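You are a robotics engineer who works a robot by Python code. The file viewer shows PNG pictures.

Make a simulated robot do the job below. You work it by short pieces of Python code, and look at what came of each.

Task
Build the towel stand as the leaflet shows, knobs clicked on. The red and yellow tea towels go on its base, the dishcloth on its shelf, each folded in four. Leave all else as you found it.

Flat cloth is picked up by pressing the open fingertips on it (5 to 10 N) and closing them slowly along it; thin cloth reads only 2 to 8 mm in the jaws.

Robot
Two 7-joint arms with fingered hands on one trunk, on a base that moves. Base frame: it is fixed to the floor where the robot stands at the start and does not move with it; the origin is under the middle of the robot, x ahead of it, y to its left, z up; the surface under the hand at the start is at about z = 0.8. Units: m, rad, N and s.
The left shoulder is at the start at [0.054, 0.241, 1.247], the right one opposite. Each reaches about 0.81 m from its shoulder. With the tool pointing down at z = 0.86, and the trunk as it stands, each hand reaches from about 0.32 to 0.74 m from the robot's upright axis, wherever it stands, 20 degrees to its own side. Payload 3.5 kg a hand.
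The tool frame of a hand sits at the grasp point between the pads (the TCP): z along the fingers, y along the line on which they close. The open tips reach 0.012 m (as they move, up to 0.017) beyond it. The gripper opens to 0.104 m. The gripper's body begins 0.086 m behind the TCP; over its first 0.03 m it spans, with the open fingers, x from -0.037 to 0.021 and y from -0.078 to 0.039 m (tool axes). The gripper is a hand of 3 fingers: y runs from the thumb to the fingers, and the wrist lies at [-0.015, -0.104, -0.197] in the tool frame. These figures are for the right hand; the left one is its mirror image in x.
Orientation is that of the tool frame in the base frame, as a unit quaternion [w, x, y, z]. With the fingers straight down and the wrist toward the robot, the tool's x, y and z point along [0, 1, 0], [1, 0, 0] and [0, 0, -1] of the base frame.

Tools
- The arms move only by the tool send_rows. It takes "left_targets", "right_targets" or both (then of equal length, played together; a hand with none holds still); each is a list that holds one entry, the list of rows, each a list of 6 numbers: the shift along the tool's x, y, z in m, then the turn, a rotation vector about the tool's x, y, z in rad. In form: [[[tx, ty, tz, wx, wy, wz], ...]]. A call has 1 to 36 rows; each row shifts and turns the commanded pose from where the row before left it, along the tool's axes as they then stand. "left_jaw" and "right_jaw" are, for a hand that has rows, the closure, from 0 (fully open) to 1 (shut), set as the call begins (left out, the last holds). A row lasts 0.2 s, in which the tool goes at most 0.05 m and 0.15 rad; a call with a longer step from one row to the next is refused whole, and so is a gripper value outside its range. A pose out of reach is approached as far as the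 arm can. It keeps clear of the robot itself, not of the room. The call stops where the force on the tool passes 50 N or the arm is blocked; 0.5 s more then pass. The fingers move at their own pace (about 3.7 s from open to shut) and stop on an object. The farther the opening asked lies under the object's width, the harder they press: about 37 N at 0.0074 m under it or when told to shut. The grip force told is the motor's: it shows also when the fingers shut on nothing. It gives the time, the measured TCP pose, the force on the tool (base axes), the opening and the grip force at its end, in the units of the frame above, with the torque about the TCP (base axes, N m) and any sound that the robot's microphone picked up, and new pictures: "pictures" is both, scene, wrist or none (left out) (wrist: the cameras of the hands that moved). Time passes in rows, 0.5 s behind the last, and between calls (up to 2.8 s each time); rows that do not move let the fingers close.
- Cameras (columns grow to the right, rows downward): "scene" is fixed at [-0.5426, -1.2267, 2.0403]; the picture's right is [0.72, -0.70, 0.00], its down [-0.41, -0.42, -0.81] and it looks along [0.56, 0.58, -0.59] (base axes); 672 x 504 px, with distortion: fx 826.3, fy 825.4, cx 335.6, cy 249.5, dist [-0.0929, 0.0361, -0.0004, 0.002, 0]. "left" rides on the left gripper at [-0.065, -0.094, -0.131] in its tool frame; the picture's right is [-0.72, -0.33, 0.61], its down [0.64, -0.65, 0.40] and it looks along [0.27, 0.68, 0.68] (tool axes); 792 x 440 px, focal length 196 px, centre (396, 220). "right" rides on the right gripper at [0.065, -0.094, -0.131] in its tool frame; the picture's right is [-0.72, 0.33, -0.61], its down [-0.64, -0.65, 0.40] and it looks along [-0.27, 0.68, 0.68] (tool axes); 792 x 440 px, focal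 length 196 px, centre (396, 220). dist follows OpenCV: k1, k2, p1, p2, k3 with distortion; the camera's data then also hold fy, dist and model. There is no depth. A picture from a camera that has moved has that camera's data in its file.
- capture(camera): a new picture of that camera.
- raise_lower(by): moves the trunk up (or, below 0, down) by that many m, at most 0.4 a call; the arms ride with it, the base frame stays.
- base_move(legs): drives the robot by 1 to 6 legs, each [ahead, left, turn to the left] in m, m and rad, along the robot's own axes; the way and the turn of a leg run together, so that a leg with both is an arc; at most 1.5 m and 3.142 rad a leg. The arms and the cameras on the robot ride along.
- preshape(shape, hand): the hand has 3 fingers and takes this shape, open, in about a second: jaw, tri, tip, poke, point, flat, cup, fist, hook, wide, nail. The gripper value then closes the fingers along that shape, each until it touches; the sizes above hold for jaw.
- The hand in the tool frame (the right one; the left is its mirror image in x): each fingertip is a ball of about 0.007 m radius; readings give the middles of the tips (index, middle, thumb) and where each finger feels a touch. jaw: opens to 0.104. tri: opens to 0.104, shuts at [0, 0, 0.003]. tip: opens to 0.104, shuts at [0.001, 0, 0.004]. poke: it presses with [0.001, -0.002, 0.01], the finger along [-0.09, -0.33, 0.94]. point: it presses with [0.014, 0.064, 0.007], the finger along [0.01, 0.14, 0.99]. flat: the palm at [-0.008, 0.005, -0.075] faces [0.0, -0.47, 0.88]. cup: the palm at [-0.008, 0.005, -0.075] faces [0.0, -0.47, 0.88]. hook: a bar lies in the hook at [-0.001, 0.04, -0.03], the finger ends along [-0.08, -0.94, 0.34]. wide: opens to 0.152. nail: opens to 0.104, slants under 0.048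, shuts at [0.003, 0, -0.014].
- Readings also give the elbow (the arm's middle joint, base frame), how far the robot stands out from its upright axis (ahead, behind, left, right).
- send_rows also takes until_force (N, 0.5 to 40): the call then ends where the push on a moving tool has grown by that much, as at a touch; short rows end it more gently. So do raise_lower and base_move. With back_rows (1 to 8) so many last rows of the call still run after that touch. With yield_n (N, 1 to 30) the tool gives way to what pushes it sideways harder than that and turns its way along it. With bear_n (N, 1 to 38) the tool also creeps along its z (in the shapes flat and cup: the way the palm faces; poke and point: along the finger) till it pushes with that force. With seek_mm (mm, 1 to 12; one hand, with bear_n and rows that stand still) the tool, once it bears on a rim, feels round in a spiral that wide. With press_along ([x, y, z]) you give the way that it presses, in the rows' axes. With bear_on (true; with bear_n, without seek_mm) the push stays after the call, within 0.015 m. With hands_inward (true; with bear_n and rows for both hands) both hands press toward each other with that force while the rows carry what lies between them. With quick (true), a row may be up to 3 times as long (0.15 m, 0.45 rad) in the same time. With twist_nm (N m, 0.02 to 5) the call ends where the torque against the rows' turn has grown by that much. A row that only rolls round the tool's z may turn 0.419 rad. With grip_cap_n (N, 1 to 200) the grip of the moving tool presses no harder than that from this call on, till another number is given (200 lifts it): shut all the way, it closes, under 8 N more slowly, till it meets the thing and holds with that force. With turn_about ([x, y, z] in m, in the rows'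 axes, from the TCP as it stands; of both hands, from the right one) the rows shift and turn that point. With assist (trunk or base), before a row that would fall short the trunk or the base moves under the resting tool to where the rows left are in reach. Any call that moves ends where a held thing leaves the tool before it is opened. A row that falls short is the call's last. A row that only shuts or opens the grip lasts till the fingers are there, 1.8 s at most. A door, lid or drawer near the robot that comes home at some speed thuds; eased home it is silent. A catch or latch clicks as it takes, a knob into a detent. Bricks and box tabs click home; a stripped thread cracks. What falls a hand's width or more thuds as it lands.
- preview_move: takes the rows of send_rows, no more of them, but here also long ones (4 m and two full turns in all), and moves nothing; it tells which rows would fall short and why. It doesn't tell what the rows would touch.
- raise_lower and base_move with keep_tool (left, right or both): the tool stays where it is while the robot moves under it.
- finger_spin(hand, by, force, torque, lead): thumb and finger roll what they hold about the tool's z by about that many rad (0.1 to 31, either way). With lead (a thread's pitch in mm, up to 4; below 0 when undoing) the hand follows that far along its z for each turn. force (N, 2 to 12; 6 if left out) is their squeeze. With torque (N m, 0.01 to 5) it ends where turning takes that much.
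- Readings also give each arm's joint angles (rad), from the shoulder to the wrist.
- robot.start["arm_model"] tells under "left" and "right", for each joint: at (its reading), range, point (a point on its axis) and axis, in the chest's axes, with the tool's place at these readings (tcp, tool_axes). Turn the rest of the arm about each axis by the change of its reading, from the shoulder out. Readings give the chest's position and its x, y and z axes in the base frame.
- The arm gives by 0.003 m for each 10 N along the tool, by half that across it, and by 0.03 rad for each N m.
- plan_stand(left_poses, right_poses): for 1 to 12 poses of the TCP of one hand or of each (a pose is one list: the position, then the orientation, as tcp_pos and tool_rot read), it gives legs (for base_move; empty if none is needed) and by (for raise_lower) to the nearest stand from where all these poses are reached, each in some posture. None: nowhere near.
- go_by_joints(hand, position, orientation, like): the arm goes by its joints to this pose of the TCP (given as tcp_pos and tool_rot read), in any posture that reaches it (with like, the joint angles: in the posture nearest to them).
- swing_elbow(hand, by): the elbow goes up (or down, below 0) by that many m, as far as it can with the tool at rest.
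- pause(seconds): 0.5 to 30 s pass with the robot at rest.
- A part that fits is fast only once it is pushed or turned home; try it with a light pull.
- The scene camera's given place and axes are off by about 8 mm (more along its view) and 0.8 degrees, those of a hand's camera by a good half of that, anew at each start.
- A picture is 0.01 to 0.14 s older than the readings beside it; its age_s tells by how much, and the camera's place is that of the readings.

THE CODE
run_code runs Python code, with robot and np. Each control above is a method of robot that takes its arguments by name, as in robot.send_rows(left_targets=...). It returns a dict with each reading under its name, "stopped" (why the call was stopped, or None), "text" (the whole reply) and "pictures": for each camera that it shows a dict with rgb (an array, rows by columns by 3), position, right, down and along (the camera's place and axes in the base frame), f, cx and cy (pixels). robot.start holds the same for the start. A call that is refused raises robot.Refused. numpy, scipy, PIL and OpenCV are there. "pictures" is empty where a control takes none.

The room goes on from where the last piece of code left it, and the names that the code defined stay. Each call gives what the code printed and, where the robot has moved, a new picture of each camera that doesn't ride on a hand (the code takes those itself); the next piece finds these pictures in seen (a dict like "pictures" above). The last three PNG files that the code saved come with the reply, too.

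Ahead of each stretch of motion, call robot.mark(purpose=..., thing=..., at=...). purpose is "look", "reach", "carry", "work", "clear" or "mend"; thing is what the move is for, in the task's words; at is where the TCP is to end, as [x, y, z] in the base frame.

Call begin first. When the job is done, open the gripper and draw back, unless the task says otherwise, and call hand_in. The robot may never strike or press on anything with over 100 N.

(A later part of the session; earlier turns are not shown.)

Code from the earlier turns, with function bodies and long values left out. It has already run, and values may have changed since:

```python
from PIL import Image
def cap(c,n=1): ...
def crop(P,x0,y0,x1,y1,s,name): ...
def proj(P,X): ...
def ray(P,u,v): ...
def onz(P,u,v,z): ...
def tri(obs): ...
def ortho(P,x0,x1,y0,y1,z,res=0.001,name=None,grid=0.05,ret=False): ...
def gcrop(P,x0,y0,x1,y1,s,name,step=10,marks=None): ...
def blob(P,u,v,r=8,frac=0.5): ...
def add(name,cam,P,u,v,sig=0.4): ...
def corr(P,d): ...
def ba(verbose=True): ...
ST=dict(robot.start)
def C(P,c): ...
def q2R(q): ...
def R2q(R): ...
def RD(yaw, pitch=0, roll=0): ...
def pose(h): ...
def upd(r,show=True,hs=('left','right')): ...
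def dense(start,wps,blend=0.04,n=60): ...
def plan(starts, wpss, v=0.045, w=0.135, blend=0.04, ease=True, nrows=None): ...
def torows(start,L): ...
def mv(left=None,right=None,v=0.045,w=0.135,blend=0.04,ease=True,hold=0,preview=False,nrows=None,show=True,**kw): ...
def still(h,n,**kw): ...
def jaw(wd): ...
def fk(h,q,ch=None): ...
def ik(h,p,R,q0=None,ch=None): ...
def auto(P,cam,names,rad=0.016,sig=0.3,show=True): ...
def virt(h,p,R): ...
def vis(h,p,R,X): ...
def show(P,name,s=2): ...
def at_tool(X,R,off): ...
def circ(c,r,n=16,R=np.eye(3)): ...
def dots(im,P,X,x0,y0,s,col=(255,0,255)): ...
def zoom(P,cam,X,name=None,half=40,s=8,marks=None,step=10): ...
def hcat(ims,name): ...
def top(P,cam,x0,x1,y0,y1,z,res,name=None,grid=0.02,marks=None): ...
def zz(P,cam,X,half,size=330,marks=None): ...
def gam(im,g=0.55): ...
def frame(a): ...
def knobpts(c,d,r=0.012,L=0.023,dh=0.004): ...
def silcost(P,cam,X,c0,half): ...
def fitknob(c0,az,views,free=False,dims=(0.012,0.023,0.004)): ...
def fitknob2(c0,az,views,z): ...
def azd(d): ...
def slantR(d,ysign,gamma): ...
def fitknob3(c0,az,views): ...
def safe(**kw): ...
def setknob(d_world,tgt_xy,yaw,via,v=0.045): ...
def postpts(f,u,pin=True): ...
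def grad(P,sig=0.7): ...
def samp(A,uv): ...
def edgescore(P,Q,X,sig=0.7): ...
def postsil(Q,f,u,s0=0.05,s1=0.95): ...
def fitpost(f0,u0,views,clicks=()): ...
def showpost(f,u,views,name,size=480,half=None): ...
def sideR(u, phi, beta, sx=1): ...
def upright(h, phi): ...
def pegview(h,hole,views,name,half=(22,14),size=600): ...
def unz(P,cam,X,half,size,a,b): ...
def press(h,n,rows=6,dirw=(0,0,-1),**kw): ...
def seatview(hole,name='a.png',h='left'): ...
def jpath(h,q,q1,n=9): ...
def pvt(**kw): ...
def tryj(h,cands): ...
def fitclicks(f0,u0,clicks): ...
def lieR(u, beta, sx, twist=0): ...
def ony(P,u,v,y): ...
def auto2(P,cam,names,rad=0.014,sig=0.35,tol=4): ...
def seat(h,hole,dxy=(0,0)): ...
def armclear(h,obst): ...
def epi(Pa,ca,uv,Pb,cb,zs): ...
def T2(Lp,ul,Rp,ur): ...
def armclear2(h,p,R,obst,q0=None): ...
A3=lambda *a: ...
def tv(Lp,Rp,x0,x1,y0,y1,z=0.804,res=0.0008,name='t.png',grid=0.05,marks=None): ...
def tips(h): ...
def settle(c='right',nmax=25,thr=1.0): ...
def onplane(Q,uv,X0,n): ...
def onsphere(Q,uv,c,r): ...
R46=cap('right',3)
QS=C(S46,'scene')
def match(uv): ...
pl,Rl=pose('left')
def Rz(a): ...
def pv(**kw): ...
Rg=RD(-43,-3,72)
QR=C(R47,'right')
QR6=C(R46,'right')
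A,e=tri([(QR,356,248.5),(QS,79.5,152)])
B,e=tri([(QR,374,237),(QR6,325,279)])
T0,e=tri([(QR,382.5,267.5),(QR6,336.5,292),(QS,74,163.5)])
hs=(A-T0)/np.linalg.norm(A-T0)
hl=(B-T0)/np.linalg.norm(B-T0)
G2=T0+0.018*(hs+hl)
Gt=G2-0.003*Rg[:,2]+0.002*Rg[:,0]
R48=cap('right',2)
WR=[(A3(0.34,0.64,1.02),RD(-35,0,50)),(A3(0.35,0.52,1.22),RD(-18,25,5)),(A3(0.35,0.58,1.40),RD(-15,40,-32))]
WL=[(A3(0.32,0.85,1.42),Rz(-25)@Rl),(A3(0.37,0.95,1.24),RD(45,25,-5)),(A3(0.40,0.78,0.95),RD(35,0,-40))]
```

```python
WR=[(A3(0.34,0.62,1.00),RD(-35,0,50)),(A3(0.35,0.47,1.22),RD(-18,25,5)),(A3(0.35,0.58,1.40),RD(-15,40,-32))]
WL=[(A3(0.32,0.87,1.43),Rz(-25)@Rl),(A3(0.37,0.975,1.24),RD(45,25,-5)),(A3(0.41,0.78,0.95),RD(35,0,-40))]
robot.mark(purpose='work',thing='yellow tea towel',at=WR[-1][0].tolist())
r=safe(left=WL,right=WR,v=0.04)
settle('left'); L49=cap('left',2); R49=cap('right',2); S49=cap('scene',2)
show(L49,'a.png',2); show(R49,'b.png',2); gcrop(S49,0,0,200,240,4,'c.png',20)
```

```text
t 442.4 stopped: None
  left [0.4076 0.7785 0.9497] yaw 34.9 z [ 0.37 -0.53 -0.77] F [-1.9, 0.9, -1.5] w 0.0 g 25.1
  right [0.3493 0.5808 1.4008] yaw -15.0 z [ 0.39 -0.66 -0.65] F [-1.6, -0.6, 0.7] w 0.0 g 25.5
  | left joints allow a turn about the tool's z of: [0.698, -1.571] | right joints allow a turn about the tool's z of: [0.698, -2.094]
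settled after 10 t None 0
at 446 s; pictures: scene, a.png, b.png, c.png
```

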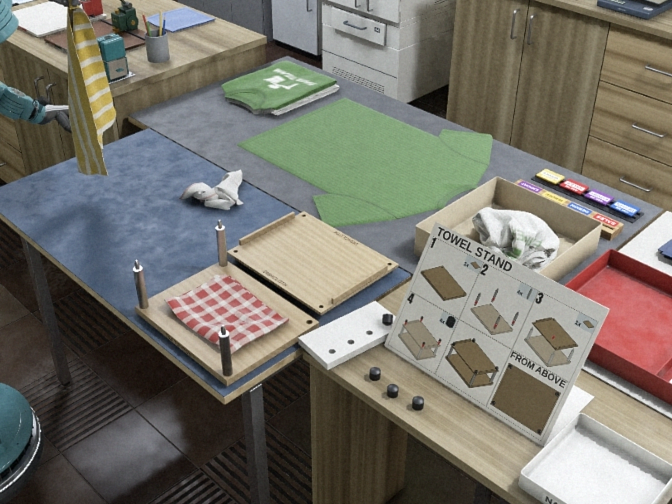

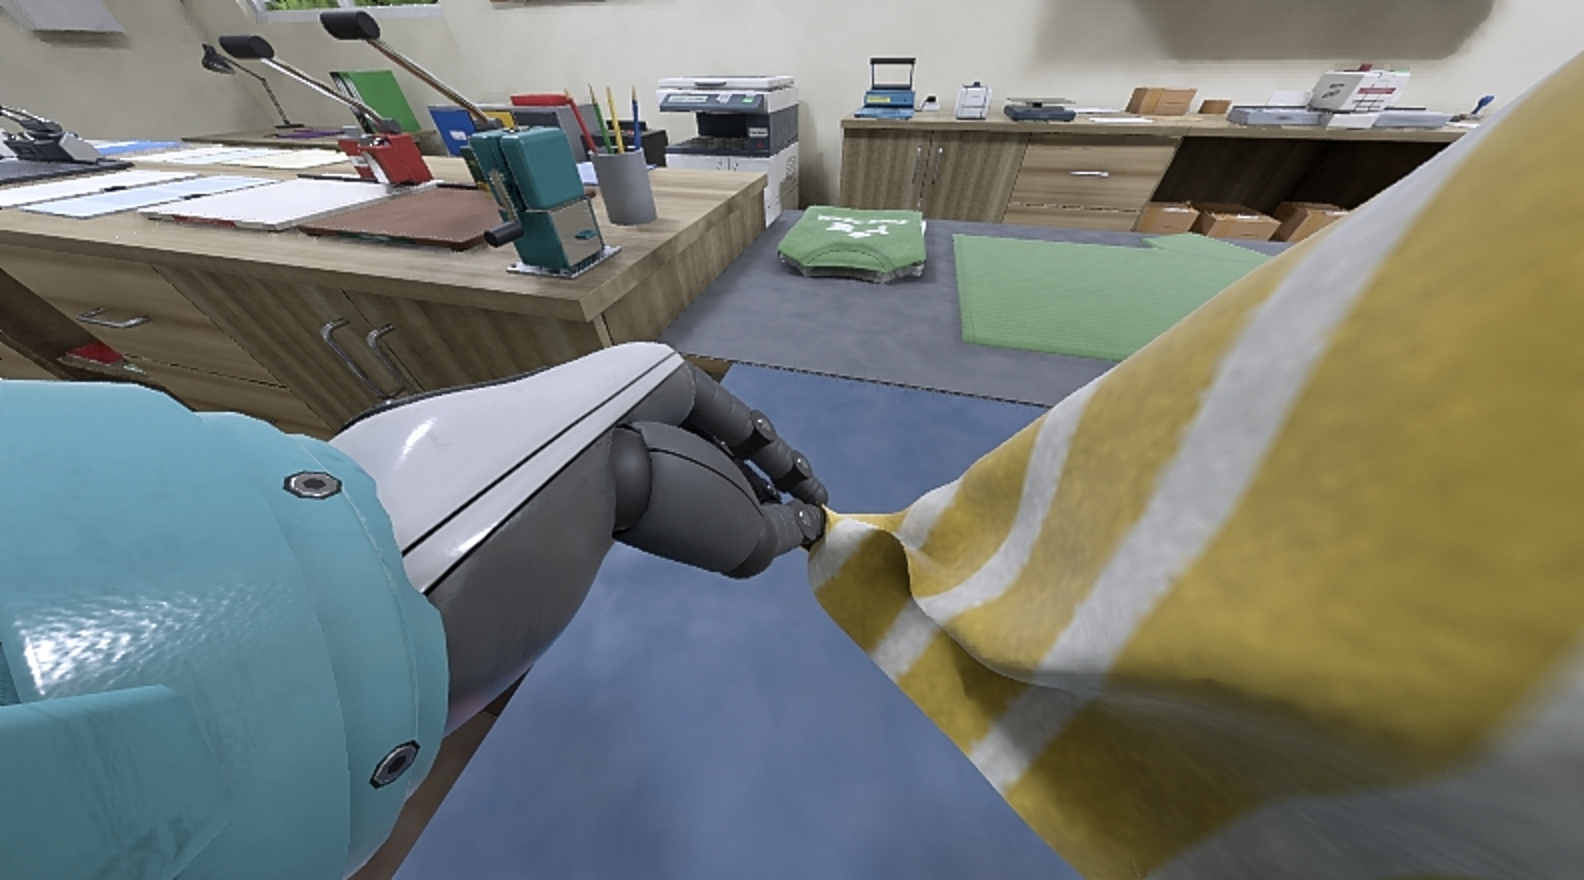

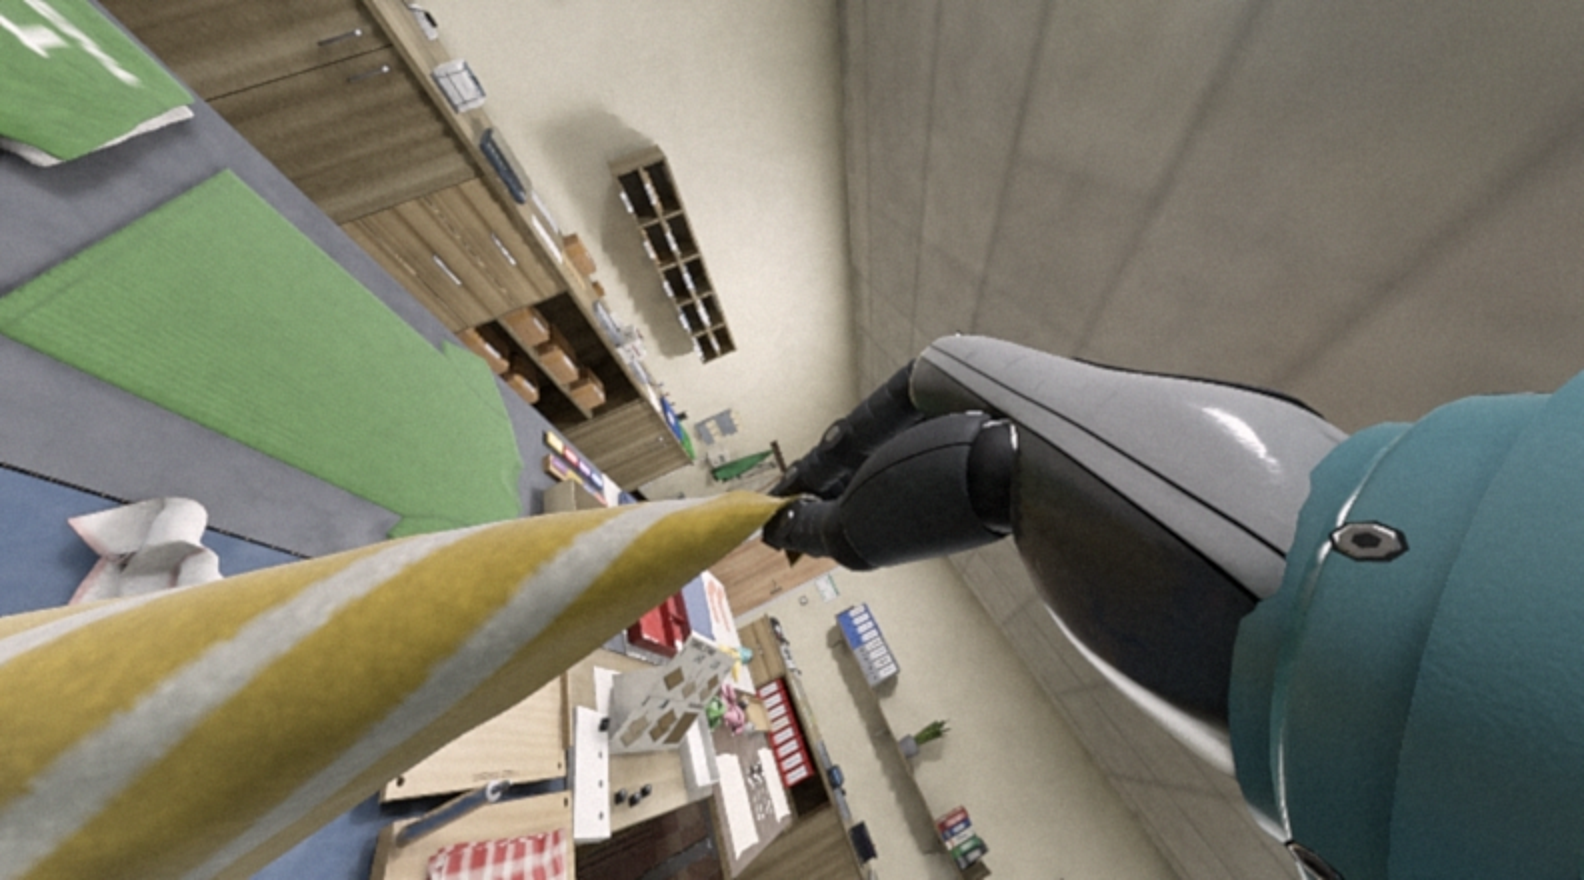

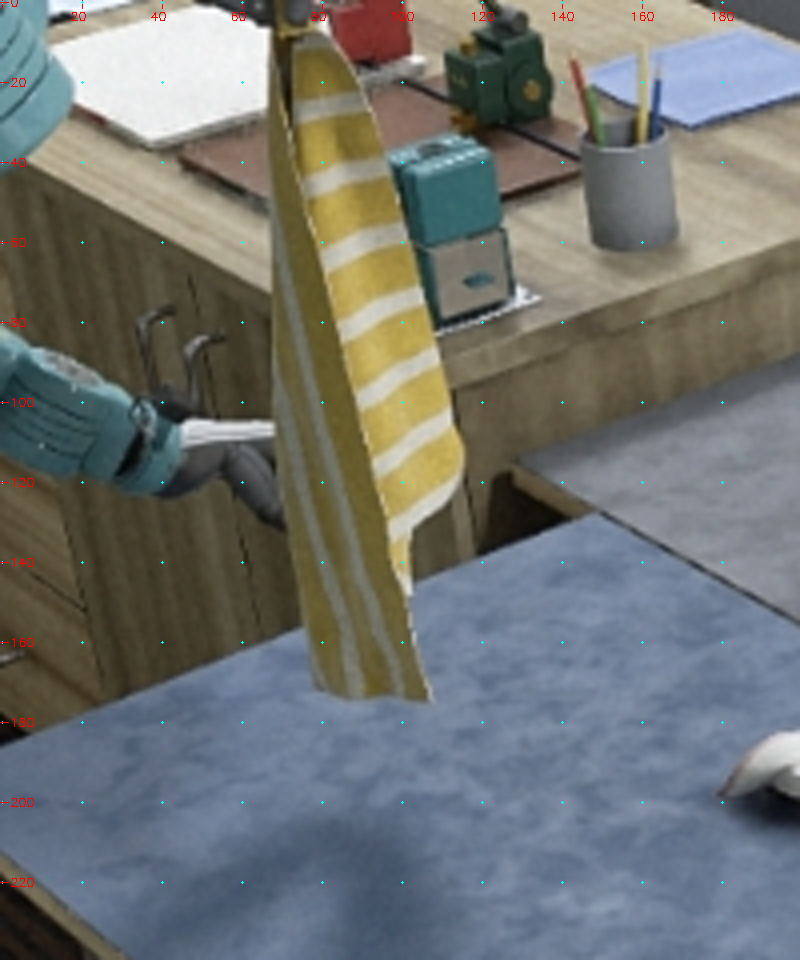

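```python
print(ST['right_joint angles'])
for pe in [(0.25,0.66,1.40),(0.30,0.62,1.40),(0.22,0.58,1.40)]:
  for yaw,pitch,roll in [(135,35,-35),(150,30,-40),(165,25,-40),(165,10,-45)]:
    p0,R0=pose('right'); pe=np.array(pe)
    W=[(p0+(pe-p0)*k/3,RD(-15+(yaw+15)*k/3,40+(pitch-40)*k/3,-32+(roll+32)*k/3)) for k in (1,2,3)]
    q=None
    for p,R in W: q,e,ea,pts=ik('right',p,R,q)
    print(pe,yaw,pitch,roll,np.round(q,2),round(e,3),pv(right=W)[:140])
```

```text
[2.091, 0.024, -1.71, 1.377, 0.639, -2.012, 1.232]
[0.25 0.66 1.4 ] 135 35 -35 [ 1.49  0.33 -0.68  1.2   2.26 -1.47 -1.32] 0.0 OK
[0.25 0.66 1.4 ] 150 30 -40 [ 1.55  0.18 -0.59  0.92  2.22 -1.77 -1.54] 0.0 OK
[0.25 0.66 1.4 ] 165 25 -40 [ 1.87  0.11 -1.34  0.49  2.83 -1.98 -1.99] 0.007 right hand would fall short: row 25 (row 25: joint 5, 6 at its end (1 is at the shoulder); short by 0.002 m and 0.052 rad; the last pose is 
[0.25 0.66 1.4 ] 165 10 -45 [ 1.73  0.11 -0.71  0.73  2.18 -1.98 -1.95] 0.0 OK
[0.3  0.62 1.4 ] 135 35 -35 [ 1.6   0.25 -0.61  0.77  2.2  -1.72 -1.5 ] 0.0 OK
[0.3  0.62 1.4 ] 150 30 -40 [ 1.87  0.11 -1.35  0.23  2.83 -1.98 -1.96] 0.006 right hand would fall short: row 23 (row 23: the arm is stretched; short by 0.001 m and 0.052 rad; no clear posture reaches the last pose fr
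[0.3  0.62 1.4 ] 165 25 -40 [ 1.86  0.19 -1.37  0.48  2.83 -1.98 -2.04] 0.037 right hand would fall short: row 23, 24 (row 23: the arm is stretched; short by 0.002 m and 0.122 rad; no clear posture reaches the last pos
[0.3  0.62 1.4 ] 165 10 -45 [ 1.96  0.17 -1.55  0.42  2.83 -1.98 -2.31] 0.018 right hand would fall short: row 24, 25 (row 24: joint 5, 6 at its end (1 is at the shoulder); short by 0.002 m and 0.122 rad; no clear post
[0.22 0.58 1.4 ] 135 35 -35 [ 1.42  0.55 -0.61  1.37  2.38 -1.53 -1.28] 0.0 OK
[0.22 0.58 1.4 ] 150 30 -40 [ 1.46  0.39 -0.52  1.16  2.34 -1.81 -1.43] 0.0 OK
[0.22 0.58 1.4 ] 165 25 -40 [ 1.81  0.39 -1.21  0.82  2.81 -1.98 -1.88] 0.0 OK
[0.22 0.58 1.4 ] 165 10 -45 [ 1.64  0.37 -0.71  1.05  2.35 -1.98 -1.83] 0.0 OK
at 446 s; pictures: scene
```

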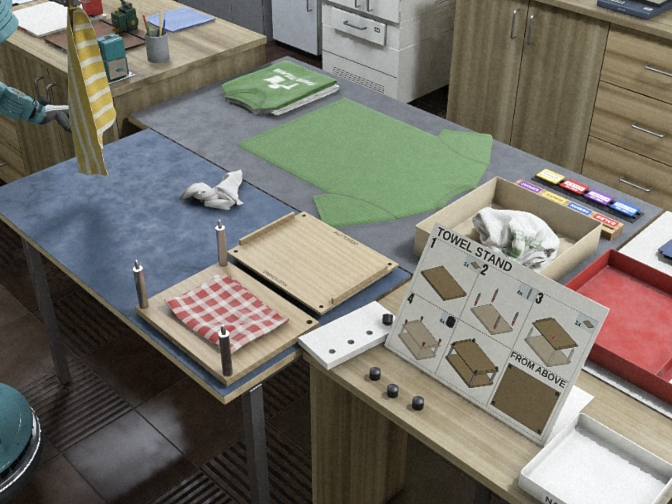

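```python
robot.mark(purpose='clear',thing='yellow tea towel',at=[0.31,0.85,1.0])
r=still('left',1,left_jaw=jaw(0.036))
r=safe(left=[(A3(0.37,0.84,0.99),RD(25,0,-44)),(A3(0.31,0.85,1.0),RD(10,0,-48))])
settle('left',40); L50=cap('left',2); R50=cap('right',2); S50=cap('scene',2)
show(L50,'a.png',2); gcrop(S50,0,0,200,240,4,'c.png',20)
```

```text
t 447.0 stopped: None
  left [0.4076 0.7789 0.9498] yaw 35.0 z [ 0.37 -0.53 -0.77] F [-1.7, 0.9, -1.7] w 0.0367 g 0.1
  | left_mean force: [-1.67, 0.74, -1.52] | right_mean force: [-2.05, -0.57, 0.46] | left joints allow a turn about the tool's z of: [0.698, -1.571]
t 449.7 stopped: None
  left [0.3112 0.85   0.9996] yaw 10.1 z [ 0.13 -0.73 -0.67] F [-1.8, 2.0, -3.0] w 0.0365 g 0.1
  | left joints allow a turn about the tool's z of: [1.745, -2.618]
settled after 5 t None 0
at 451 s; pictures: scene, a.png, c.png
```

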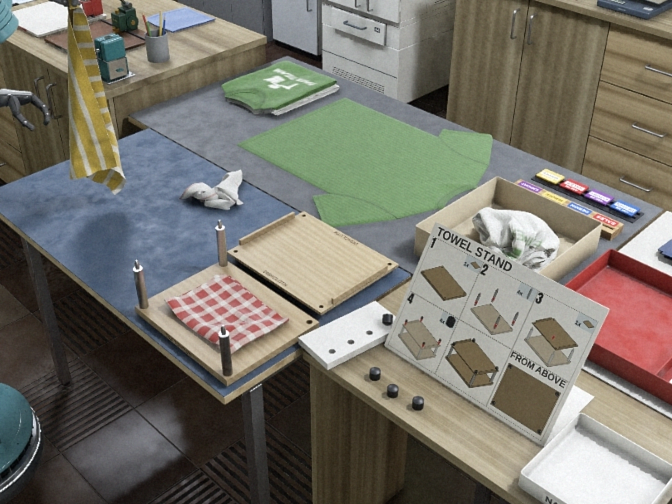

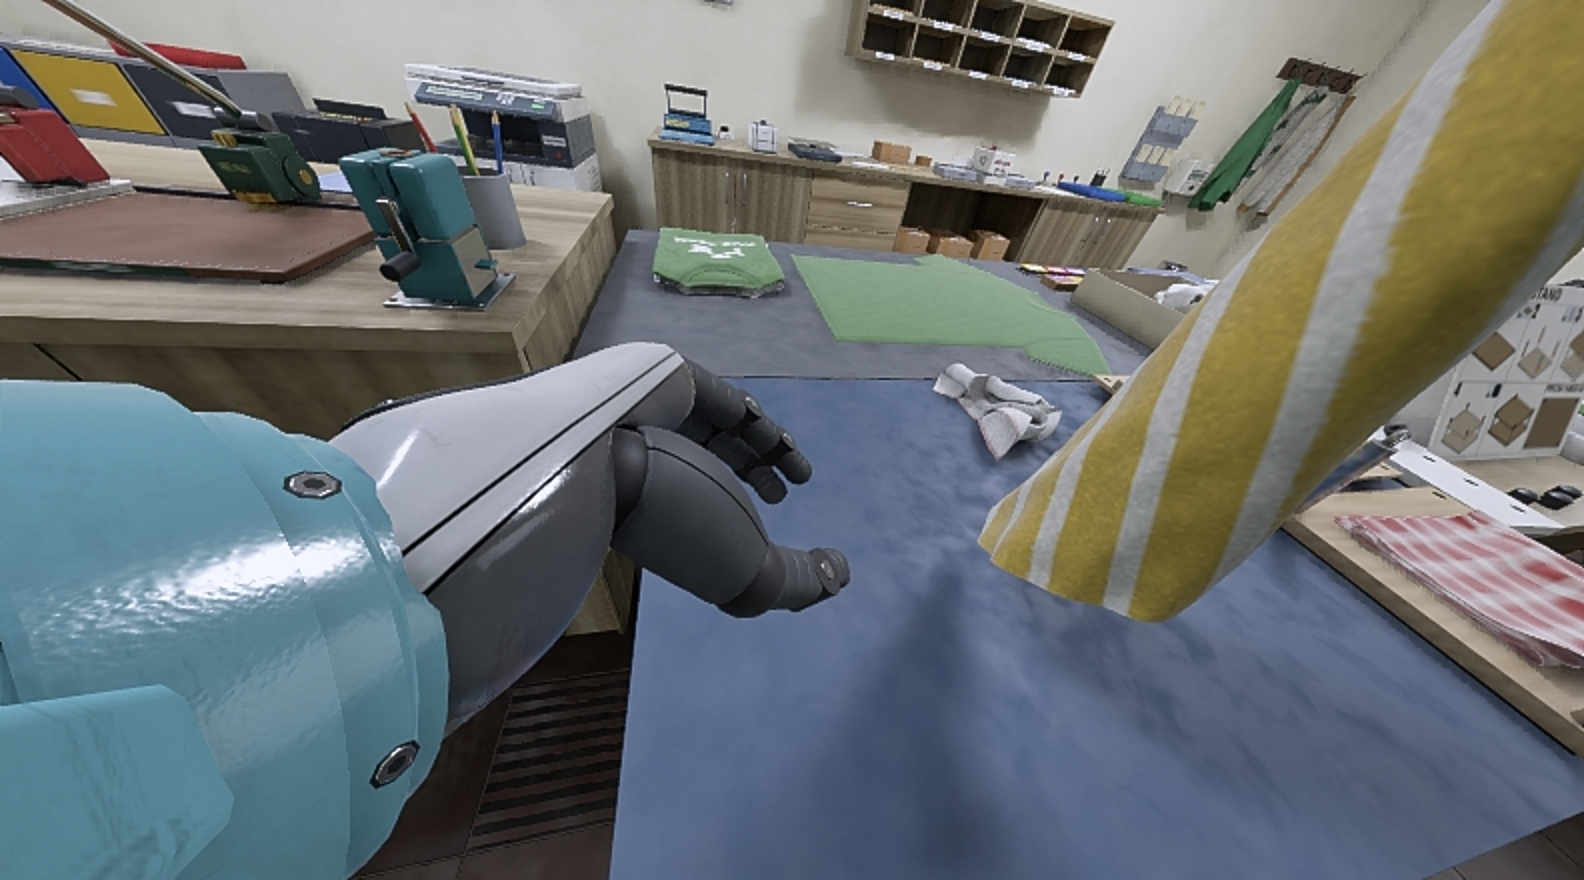

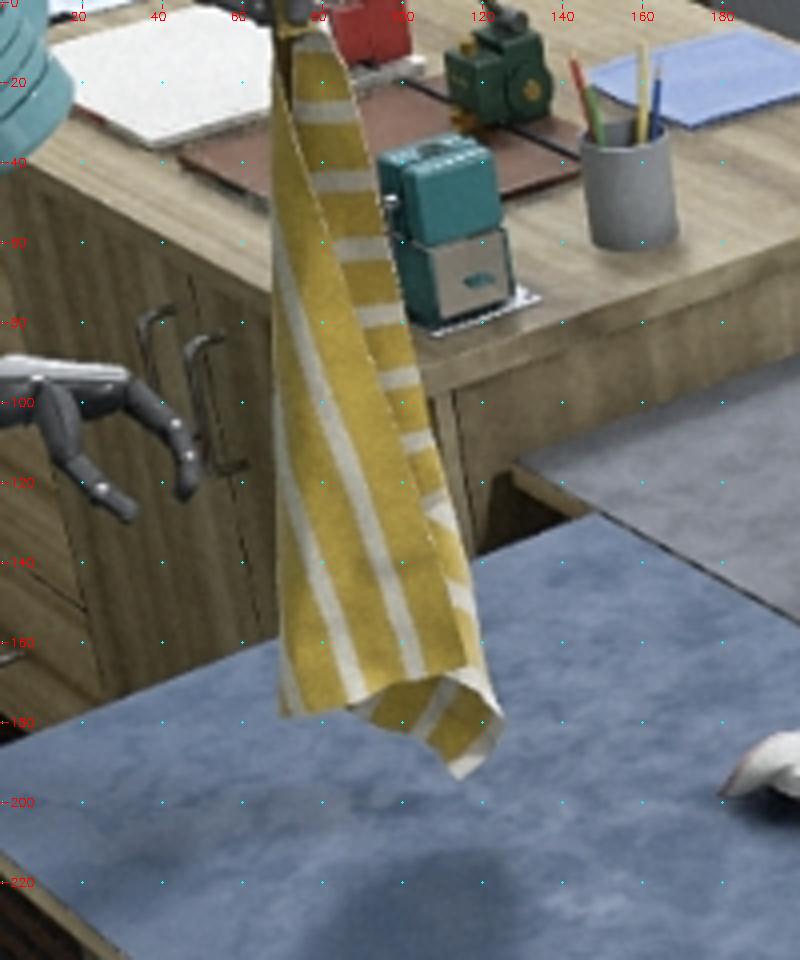

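```python
ap=pose('right')[0]; QS=C(S50,'scene'); QL=C(L50,'left')
for uv,s in [((115.5,165.5),0),((104,168.5),0.042),((88,175),0.095),((72,178),0.15)]:
    for L0 in (0.455,0.465):
        print(uv,L0,onsphere(QS,uv,ap,np.hypot(L0,s-0.018)))
for uv,s in [((590,307),0.17),((562,308),0.2),((519,294),0.255),((499,282),0.31)]:
    print(uv,onsphere(QL,uv,ap,np.hypot(0.465,s-0.018)))
print(onsphere(QS,(114,194),ap,0.572))
```

```text
(115.5, 165.5) 0.455 [array([0.208, 0.223, 1.157]), array([0.386, 0.569, 0.947])]
(115.5, 165.5) 0.465 [array([0.2  , 0.208, 1.166]), array([0.394, 0.585, 0.938])]
(104, 168.5) 0.455 [array([0.185, 0.235, 1.153]), array([0.356, 0.58 , 0.945])]
(104, 168.5) 0.465 [array([0.177, 0.219, 1.163]), array([0.364, 0.595, 0.936])]
(88, 175) 0.455 [array([0.153, 0.252, 1.143]), array([0.31 , 0.586, 0.941])]
(88, 175) 0.465 [array([0.146, 0.235, 1.153]), array([0.318, 0.603, 0.931])]
(72, 178) 0.455 [array([0.116, 0.253, 1.15 ]), array([0.276, 0.614, 0.934])]
(72, 178) 0.465 [array([0.109, 0.238, 1.159]), array([0.283, 0.63 , 0.925])]
(590, 307) [array([0.182, 1.005, 1.224]), array([0.278, 0.589, 0.917])]
(562, 308) [array([0.171, 1.023, 1.254]), array([0.285, 0.62 , 0.907])]
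(519, 294) [array([0.136, 1.047, 1.306]), array([0.319, 0.648, 0.884])]
(499, 282) [array([0.101, 1.067, 1.345]), array([0.356, 0.644, 0.855])]
[array([0.133, 0.105, 1.168]), array([0.393, 0.62 , 0.832])]
at 451 s; pictures: none, as the robot has not moved
```

```python
p0,R0=pose('right'); pe=A3(0.31,0.65,1.40)
W=[(p0+(pe-p0)*k/2,RD(-15+60*k,40,-32)) for k in (1,2)]
robot.mark(purpose='work',thing='yellow tea towel',at=pe.tolist())
r=safe(right=W,w=0.12)
settle('left',40); L51=cap('left',2); R51=cap('right',2); S51=cap('scene',2)
show(L51,'a.png',2); gcrop(S51,0,0,200,240,4,'c.png',20); show(R51,'b.png',1)
```

```text
t 455.9 stopped: None
  right [0.3101 0.6502 1.3996] yaw 105.2 z [ 0.37  0.67 -0.65] F [0.9, 1.3, -0.4] w 0.0 g 25.0
  | right joints allow a turn about the tool's z of: [1.222, -2.094]
settled after 5 t None 0
at 457 s; pictures: scene, a.png, c.png, b.png
```

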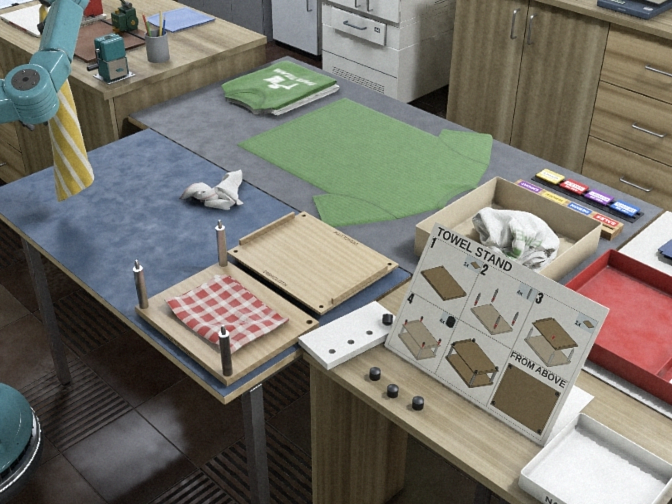

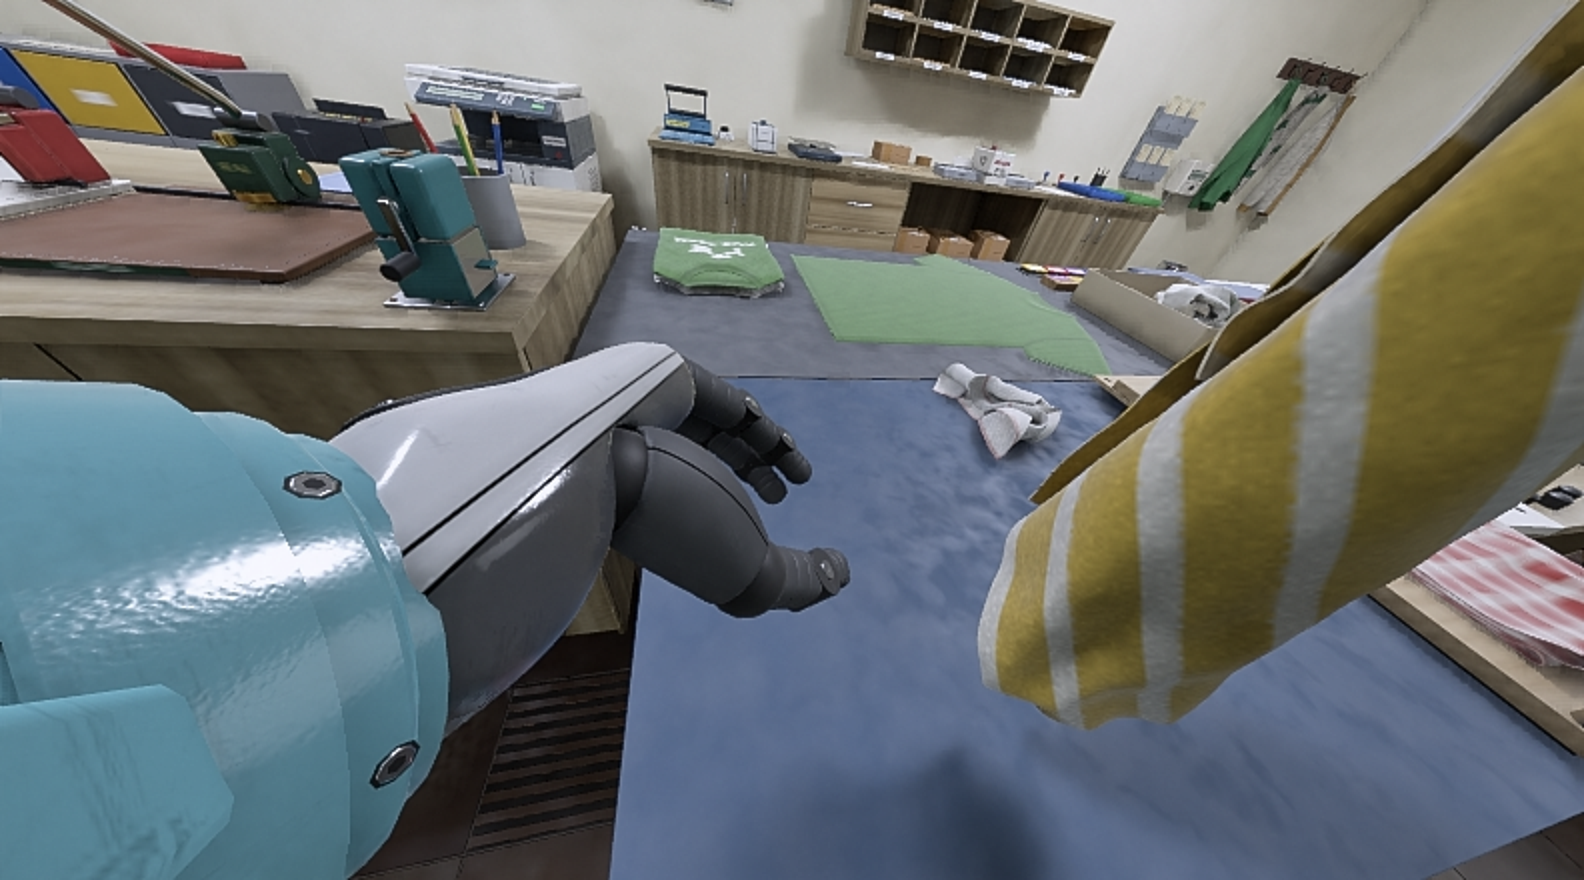

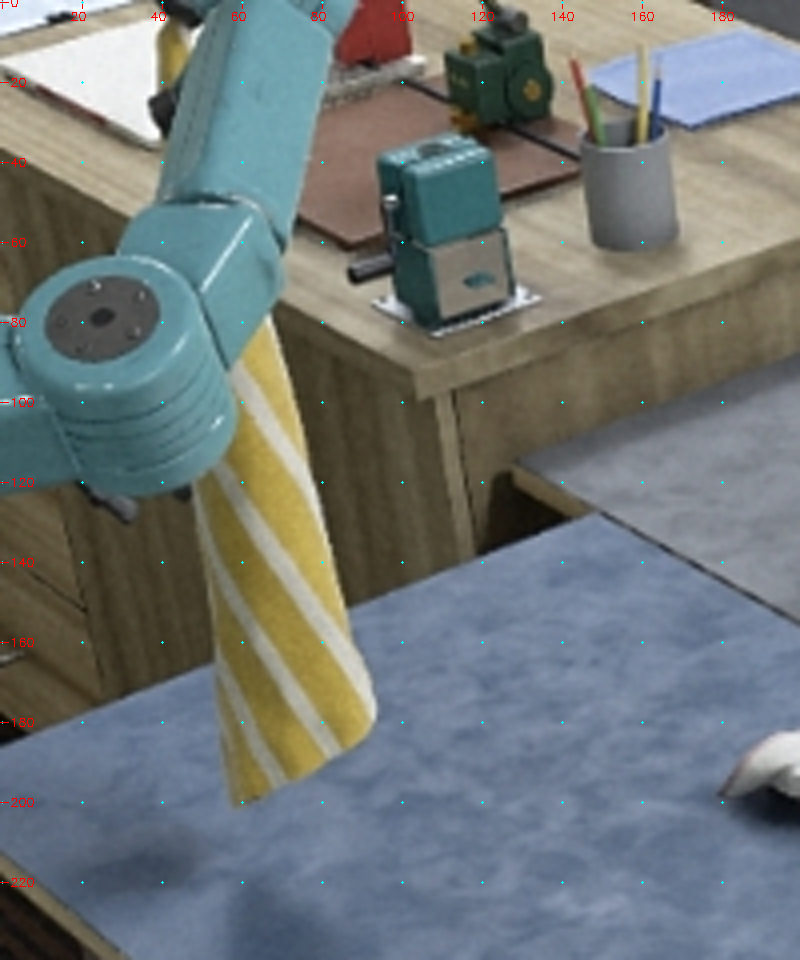

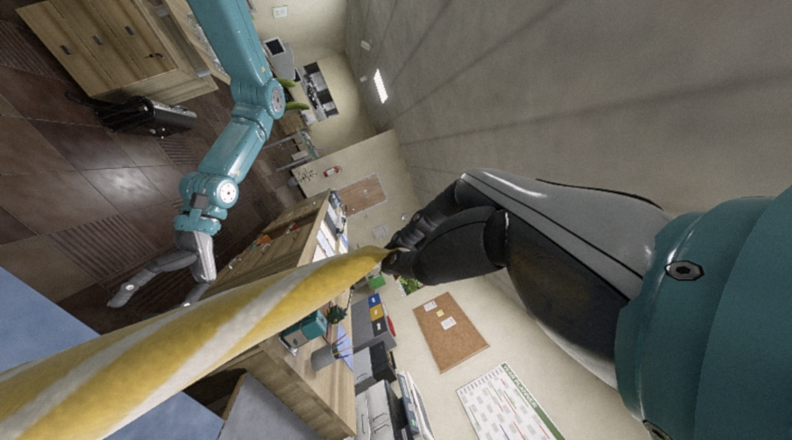

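```python
gcrop(L51,470,130,680,380,5,'a.png')
ap=pose('right')[0]; QL=C(L51,'left')
print('C3',onsphere(QL,(515,249),ap,0.462), 'pred',ap+Rz(120)@(A3(0.394,0.585,0.938)-A3(0.3493,0.5808,1.4008)))
print('C2',onsphere(QL,(598,189),ap,0.325))
print('C1',onsphere(QL,(492,341),ap,0.572))
for uv,s in [((508,265),0.35),((522,251),0.33),((535,240),0.3)]: print(uv,onsphere(QL,uv,ap,np.hypot(0.33,s)))
print(QL['position'])
```

```text
C3 [array([0.105, 1.044, 1.273]), array([0.36 , 0.661, 0.94 ])] pred [0.28411269 0.68681134 0.9368    ]
C2 [array([0.289, 0.743, 1.088]), array([0.289, 0.743, 1.088])]
C1 [array([0.115, 1.162, 1.565]), array([0.278, 0.691, 0.83 ])]
(508, 265) [array([0.093, 1.072, 1.321]), array([0.347, 0.669, 0.92 ])]
(522, 251) [array([0.108, 1.051, 1.274]), array([0.36 , 0.646, 0.936])]
(535, 240) [array([0.128, 1.022, 1.233]), array([0.362, 0.636, 0.957])]
[0.20970641 0.88715581 1.13678606]
at 457 s; pictures: a.png
```

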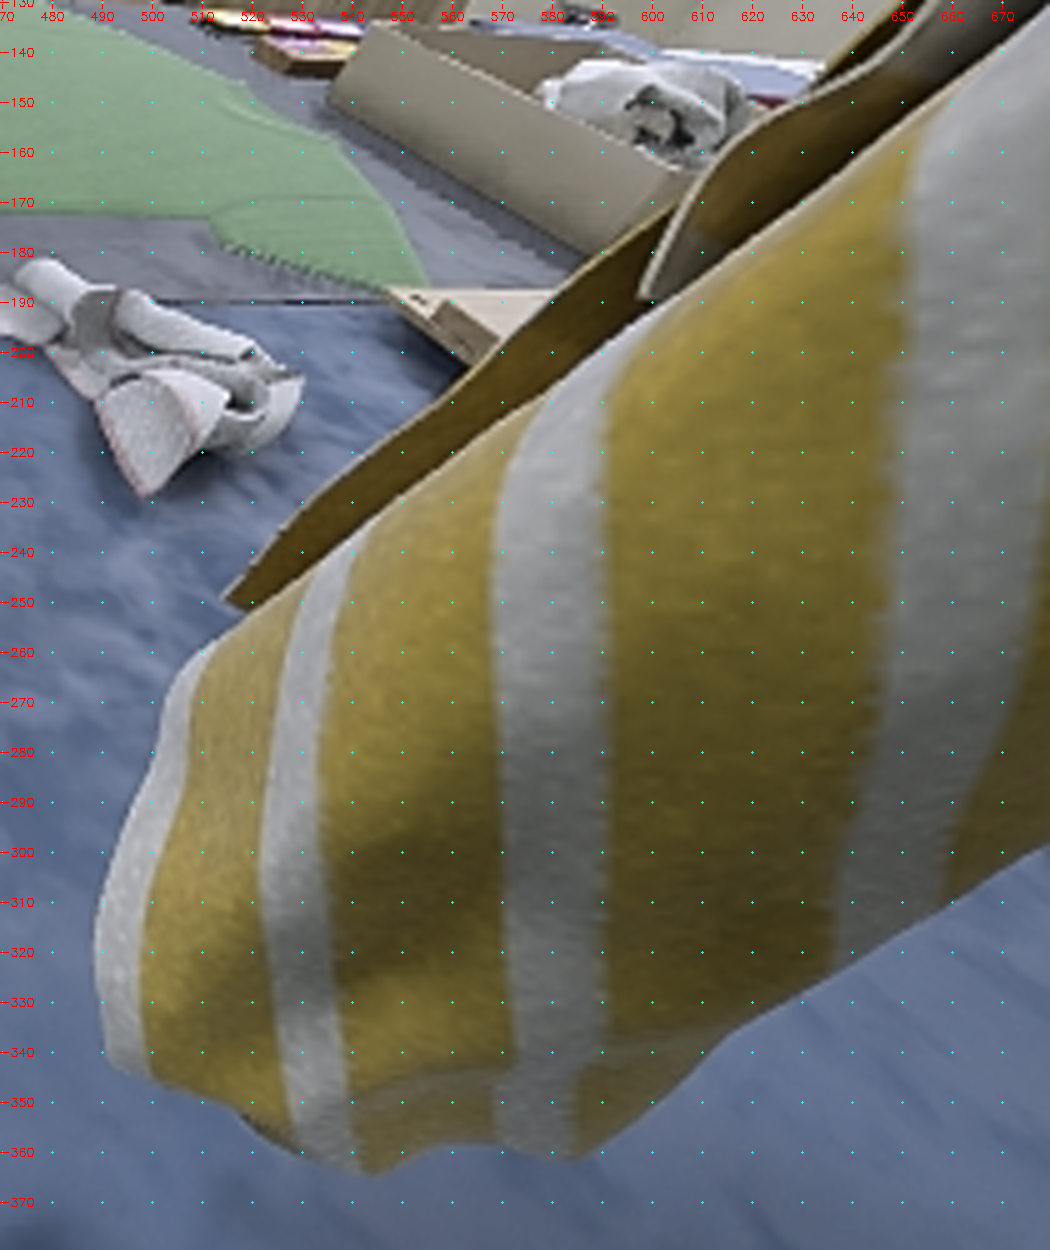

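```python
Rp=RD(-15,0,-50); Gp=A3(0.362,0.645,0.958); pre=Gp-0.11*Rp[:,2]+A3(0,0.01,-0.015)
print(pre)
robot.mark(purpose='reach',thing='yellow tea towel, neighbouring corner',at=Gp.tolist())
r=safe(left=[(pre,Rp)],left_jaw=jaw(0.028))
settle('left',40); L52=cap('left',2); S52=cap('scene',2)
QL2=C(L52,'left'); print(proj(QL2,A3(0.36,0.661,0.94))[0])
show(L52,'a.png',2); gcrop(L52,380,150,600,380,5,'b.png')
```

```text
[0.38380936 0.73639363 1.01370664]
t 458.8 stopped: None
  left [0.3835 0.7353 1.0136] yaw -15.4 z [-0.2  -0.74 -0.64] F [-0.8, 1.8, -3.4] w 0.0282 g 0.1
  | left joints allow a turn about the tool's z of: [0.349, -0.349]
settled after 3 t None 0
[[448.53470542 285.70144859]]
at 460 s; pictures: scene, a.png, b.png
```

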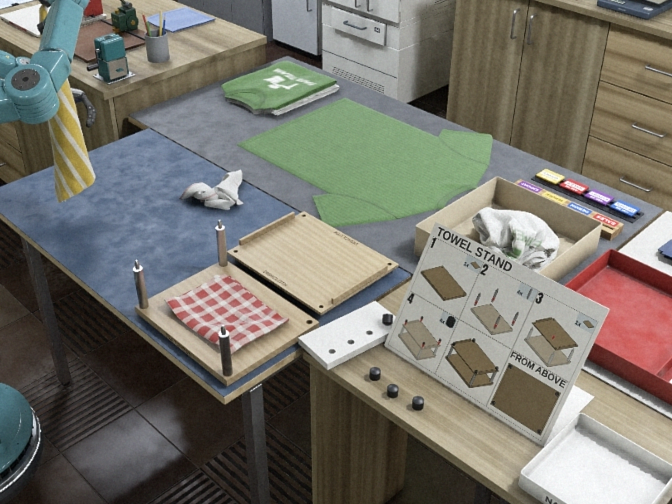

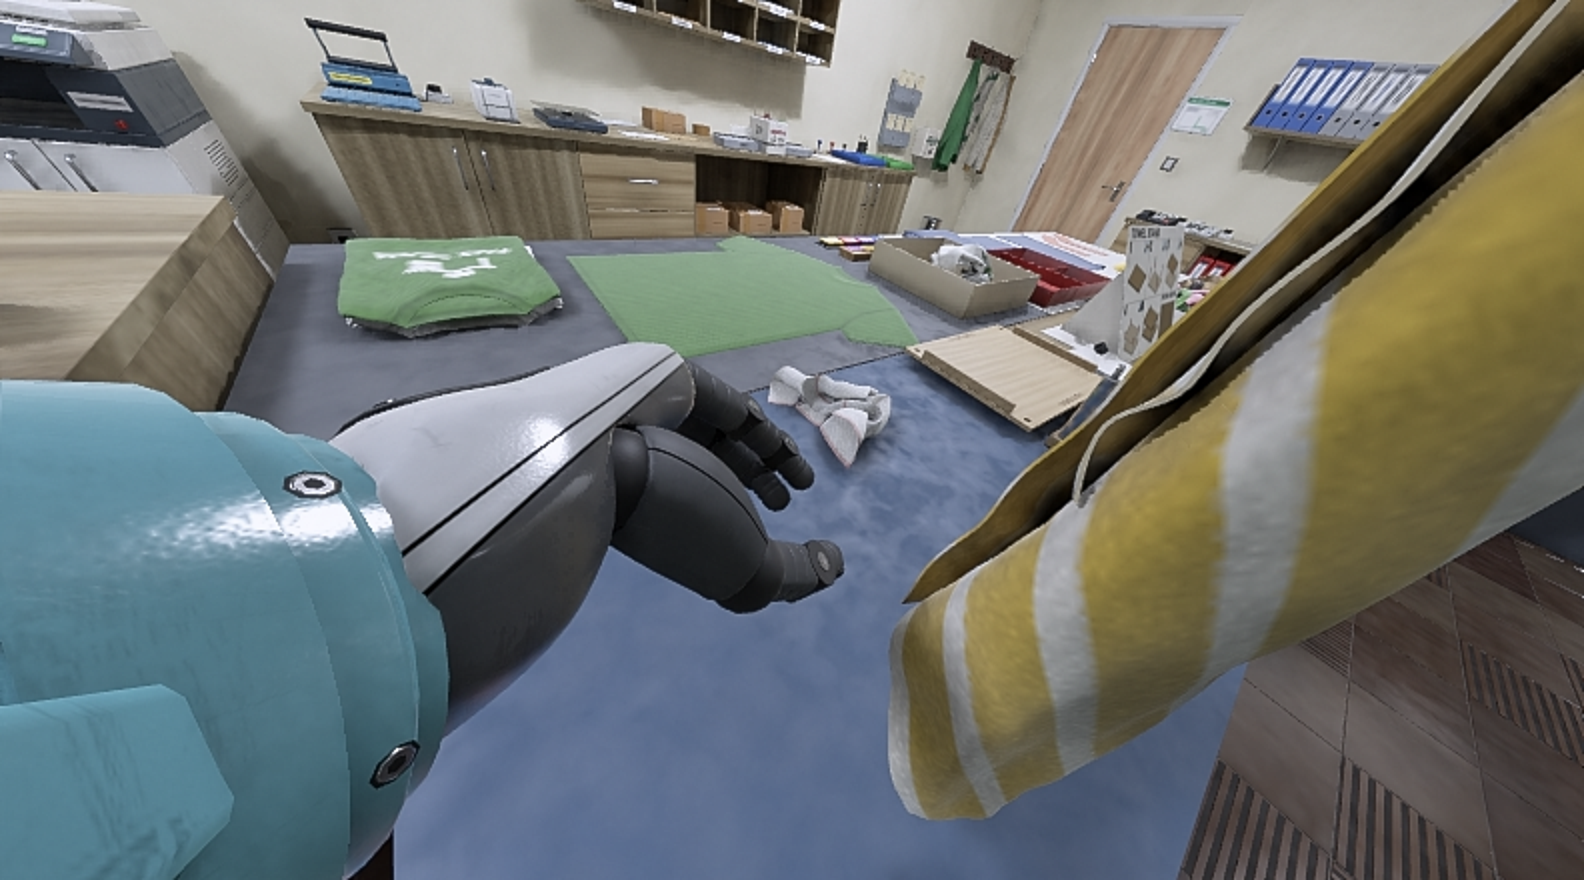

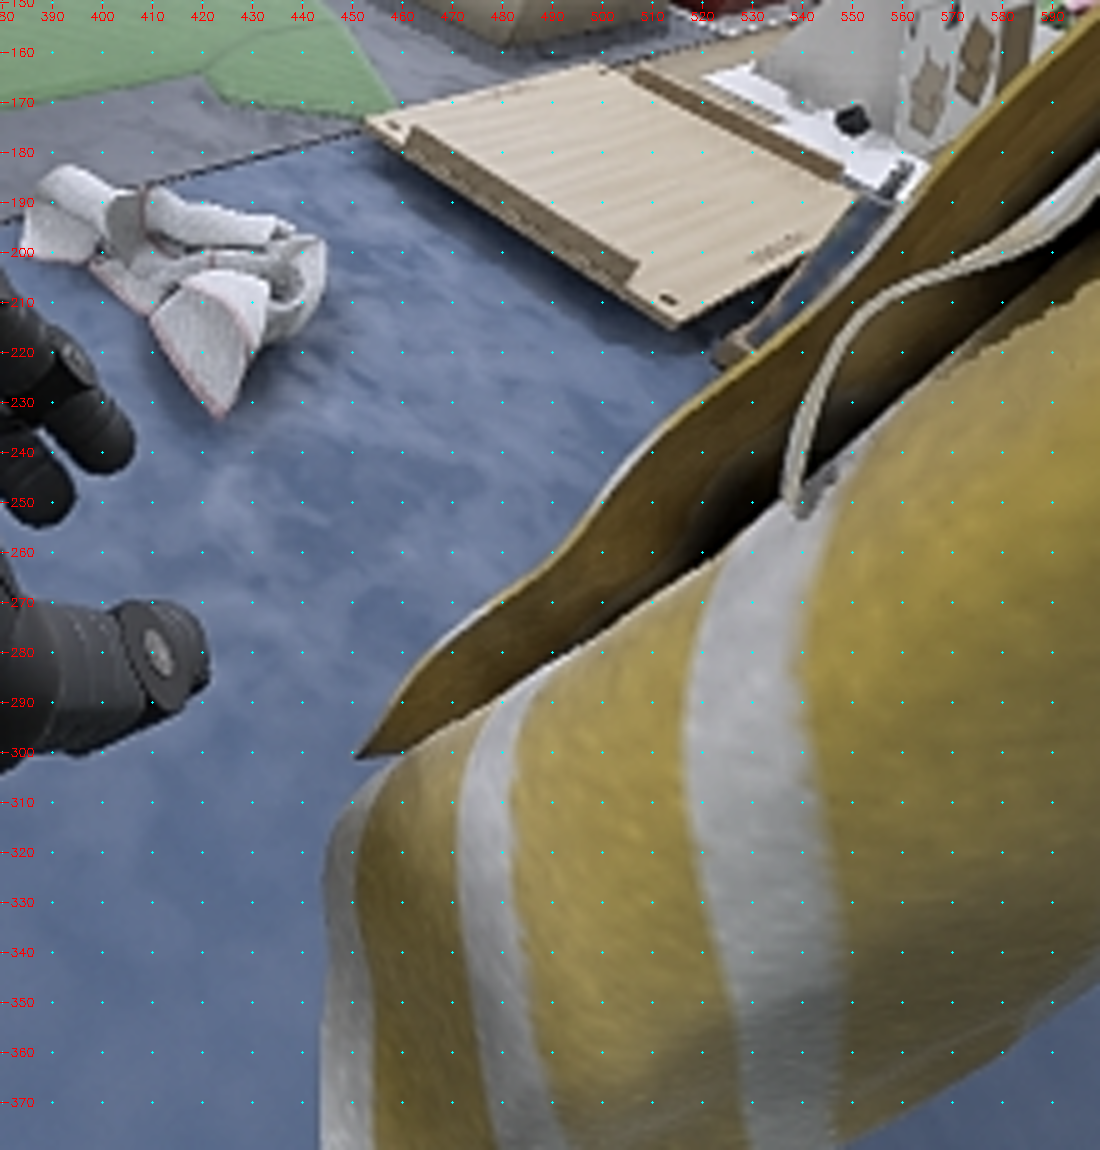

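```python
for nm,a,b in [('C3',(514.5,249.3),(451,301)),('C2',(598,189),(539,252)),('st2',(541,238),(490,284)),('hem',(511,259),(456,303)),('st3',(590,198),(531,255)),('hemkink',(527,233),(466,279))]:
    X,e=tri([(QL,*a),(QL2,*b)]); print(nm,np.round(X,3),e,round(np.linalg.norm(X-ap),3))
print(QL2['position'],onsphere(QL2,(451,301),ap,0.462))
for uv in [(466,279),(490,262),(510,236),(550,202)]:
    d=ray(QL2,*uv); 
    best=min(((np.hypot(*( (QL2['position']+d*t)[:2]-A3(0.34,0.68,0)[:2])),t) for t in np.arange(0.05,0.4,0.002)))
    print(uv,np.round(QL2['position']+d*best[1],3))
```

```text
C3 [0.34  0.691 0.966] [array([0.1, 0. ]), array([-0.1,  0. ])] 0.437
C2 [0.316 0.693 1.072] [array([ 1. , -0.3]), array([-1.1,  0.4])] 0.33
st2 [0.329 0.676 1.   ] [array([ 6.9, -0.7]), array([-7.,  2.])] 0.401
hem [0.341 0.676 0.943] [array([3.7, 0.3]), array([-3.8,  0.6])] 0.458
st3 [0.319 0.686 1.062] [array([ 2.4, -0.6]), array([-2.6,  0.8])] 0.34
hemkink [0.345 0.68  0.99 ] [array([ 3.2, -0.1]), array([-3.3,  0.6])] 0.412
[0.30930944 0.81669697 1.14907834] [array([0.244, 1.085, 1.54 ]), array([0.344, 0.673, 0.939])]
(466, 279) [0.343 0.681 0.995]
(490, 262) [0.336 0.679 1.03 ]
(510, 236) [0.336 0.679 1.061]
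(550, 202) [0.33  0.678 1.095]
at 460 s; pictures: none, as the robot has not moved
```

```python
L53=cap('left',3); S53=cap('scene',3)
a=gcrop(S51,40,100,110,210,6,None); b=gcrop(S52,40,100,110,210,6,None); c=gcrop(S53,40,100,110,210,6,None)
Image.fromarray(np.hstack([a,b,c])).save('a.png')
a=gcrop(L52,420,230,560,340,5,None); b=gcrop(L53,420,230,560,340,5,None); Image.fromarray(np.hstack([a,b])).save('b.png')
```

```text
at 460 s; pictures: a.png, b.png
```

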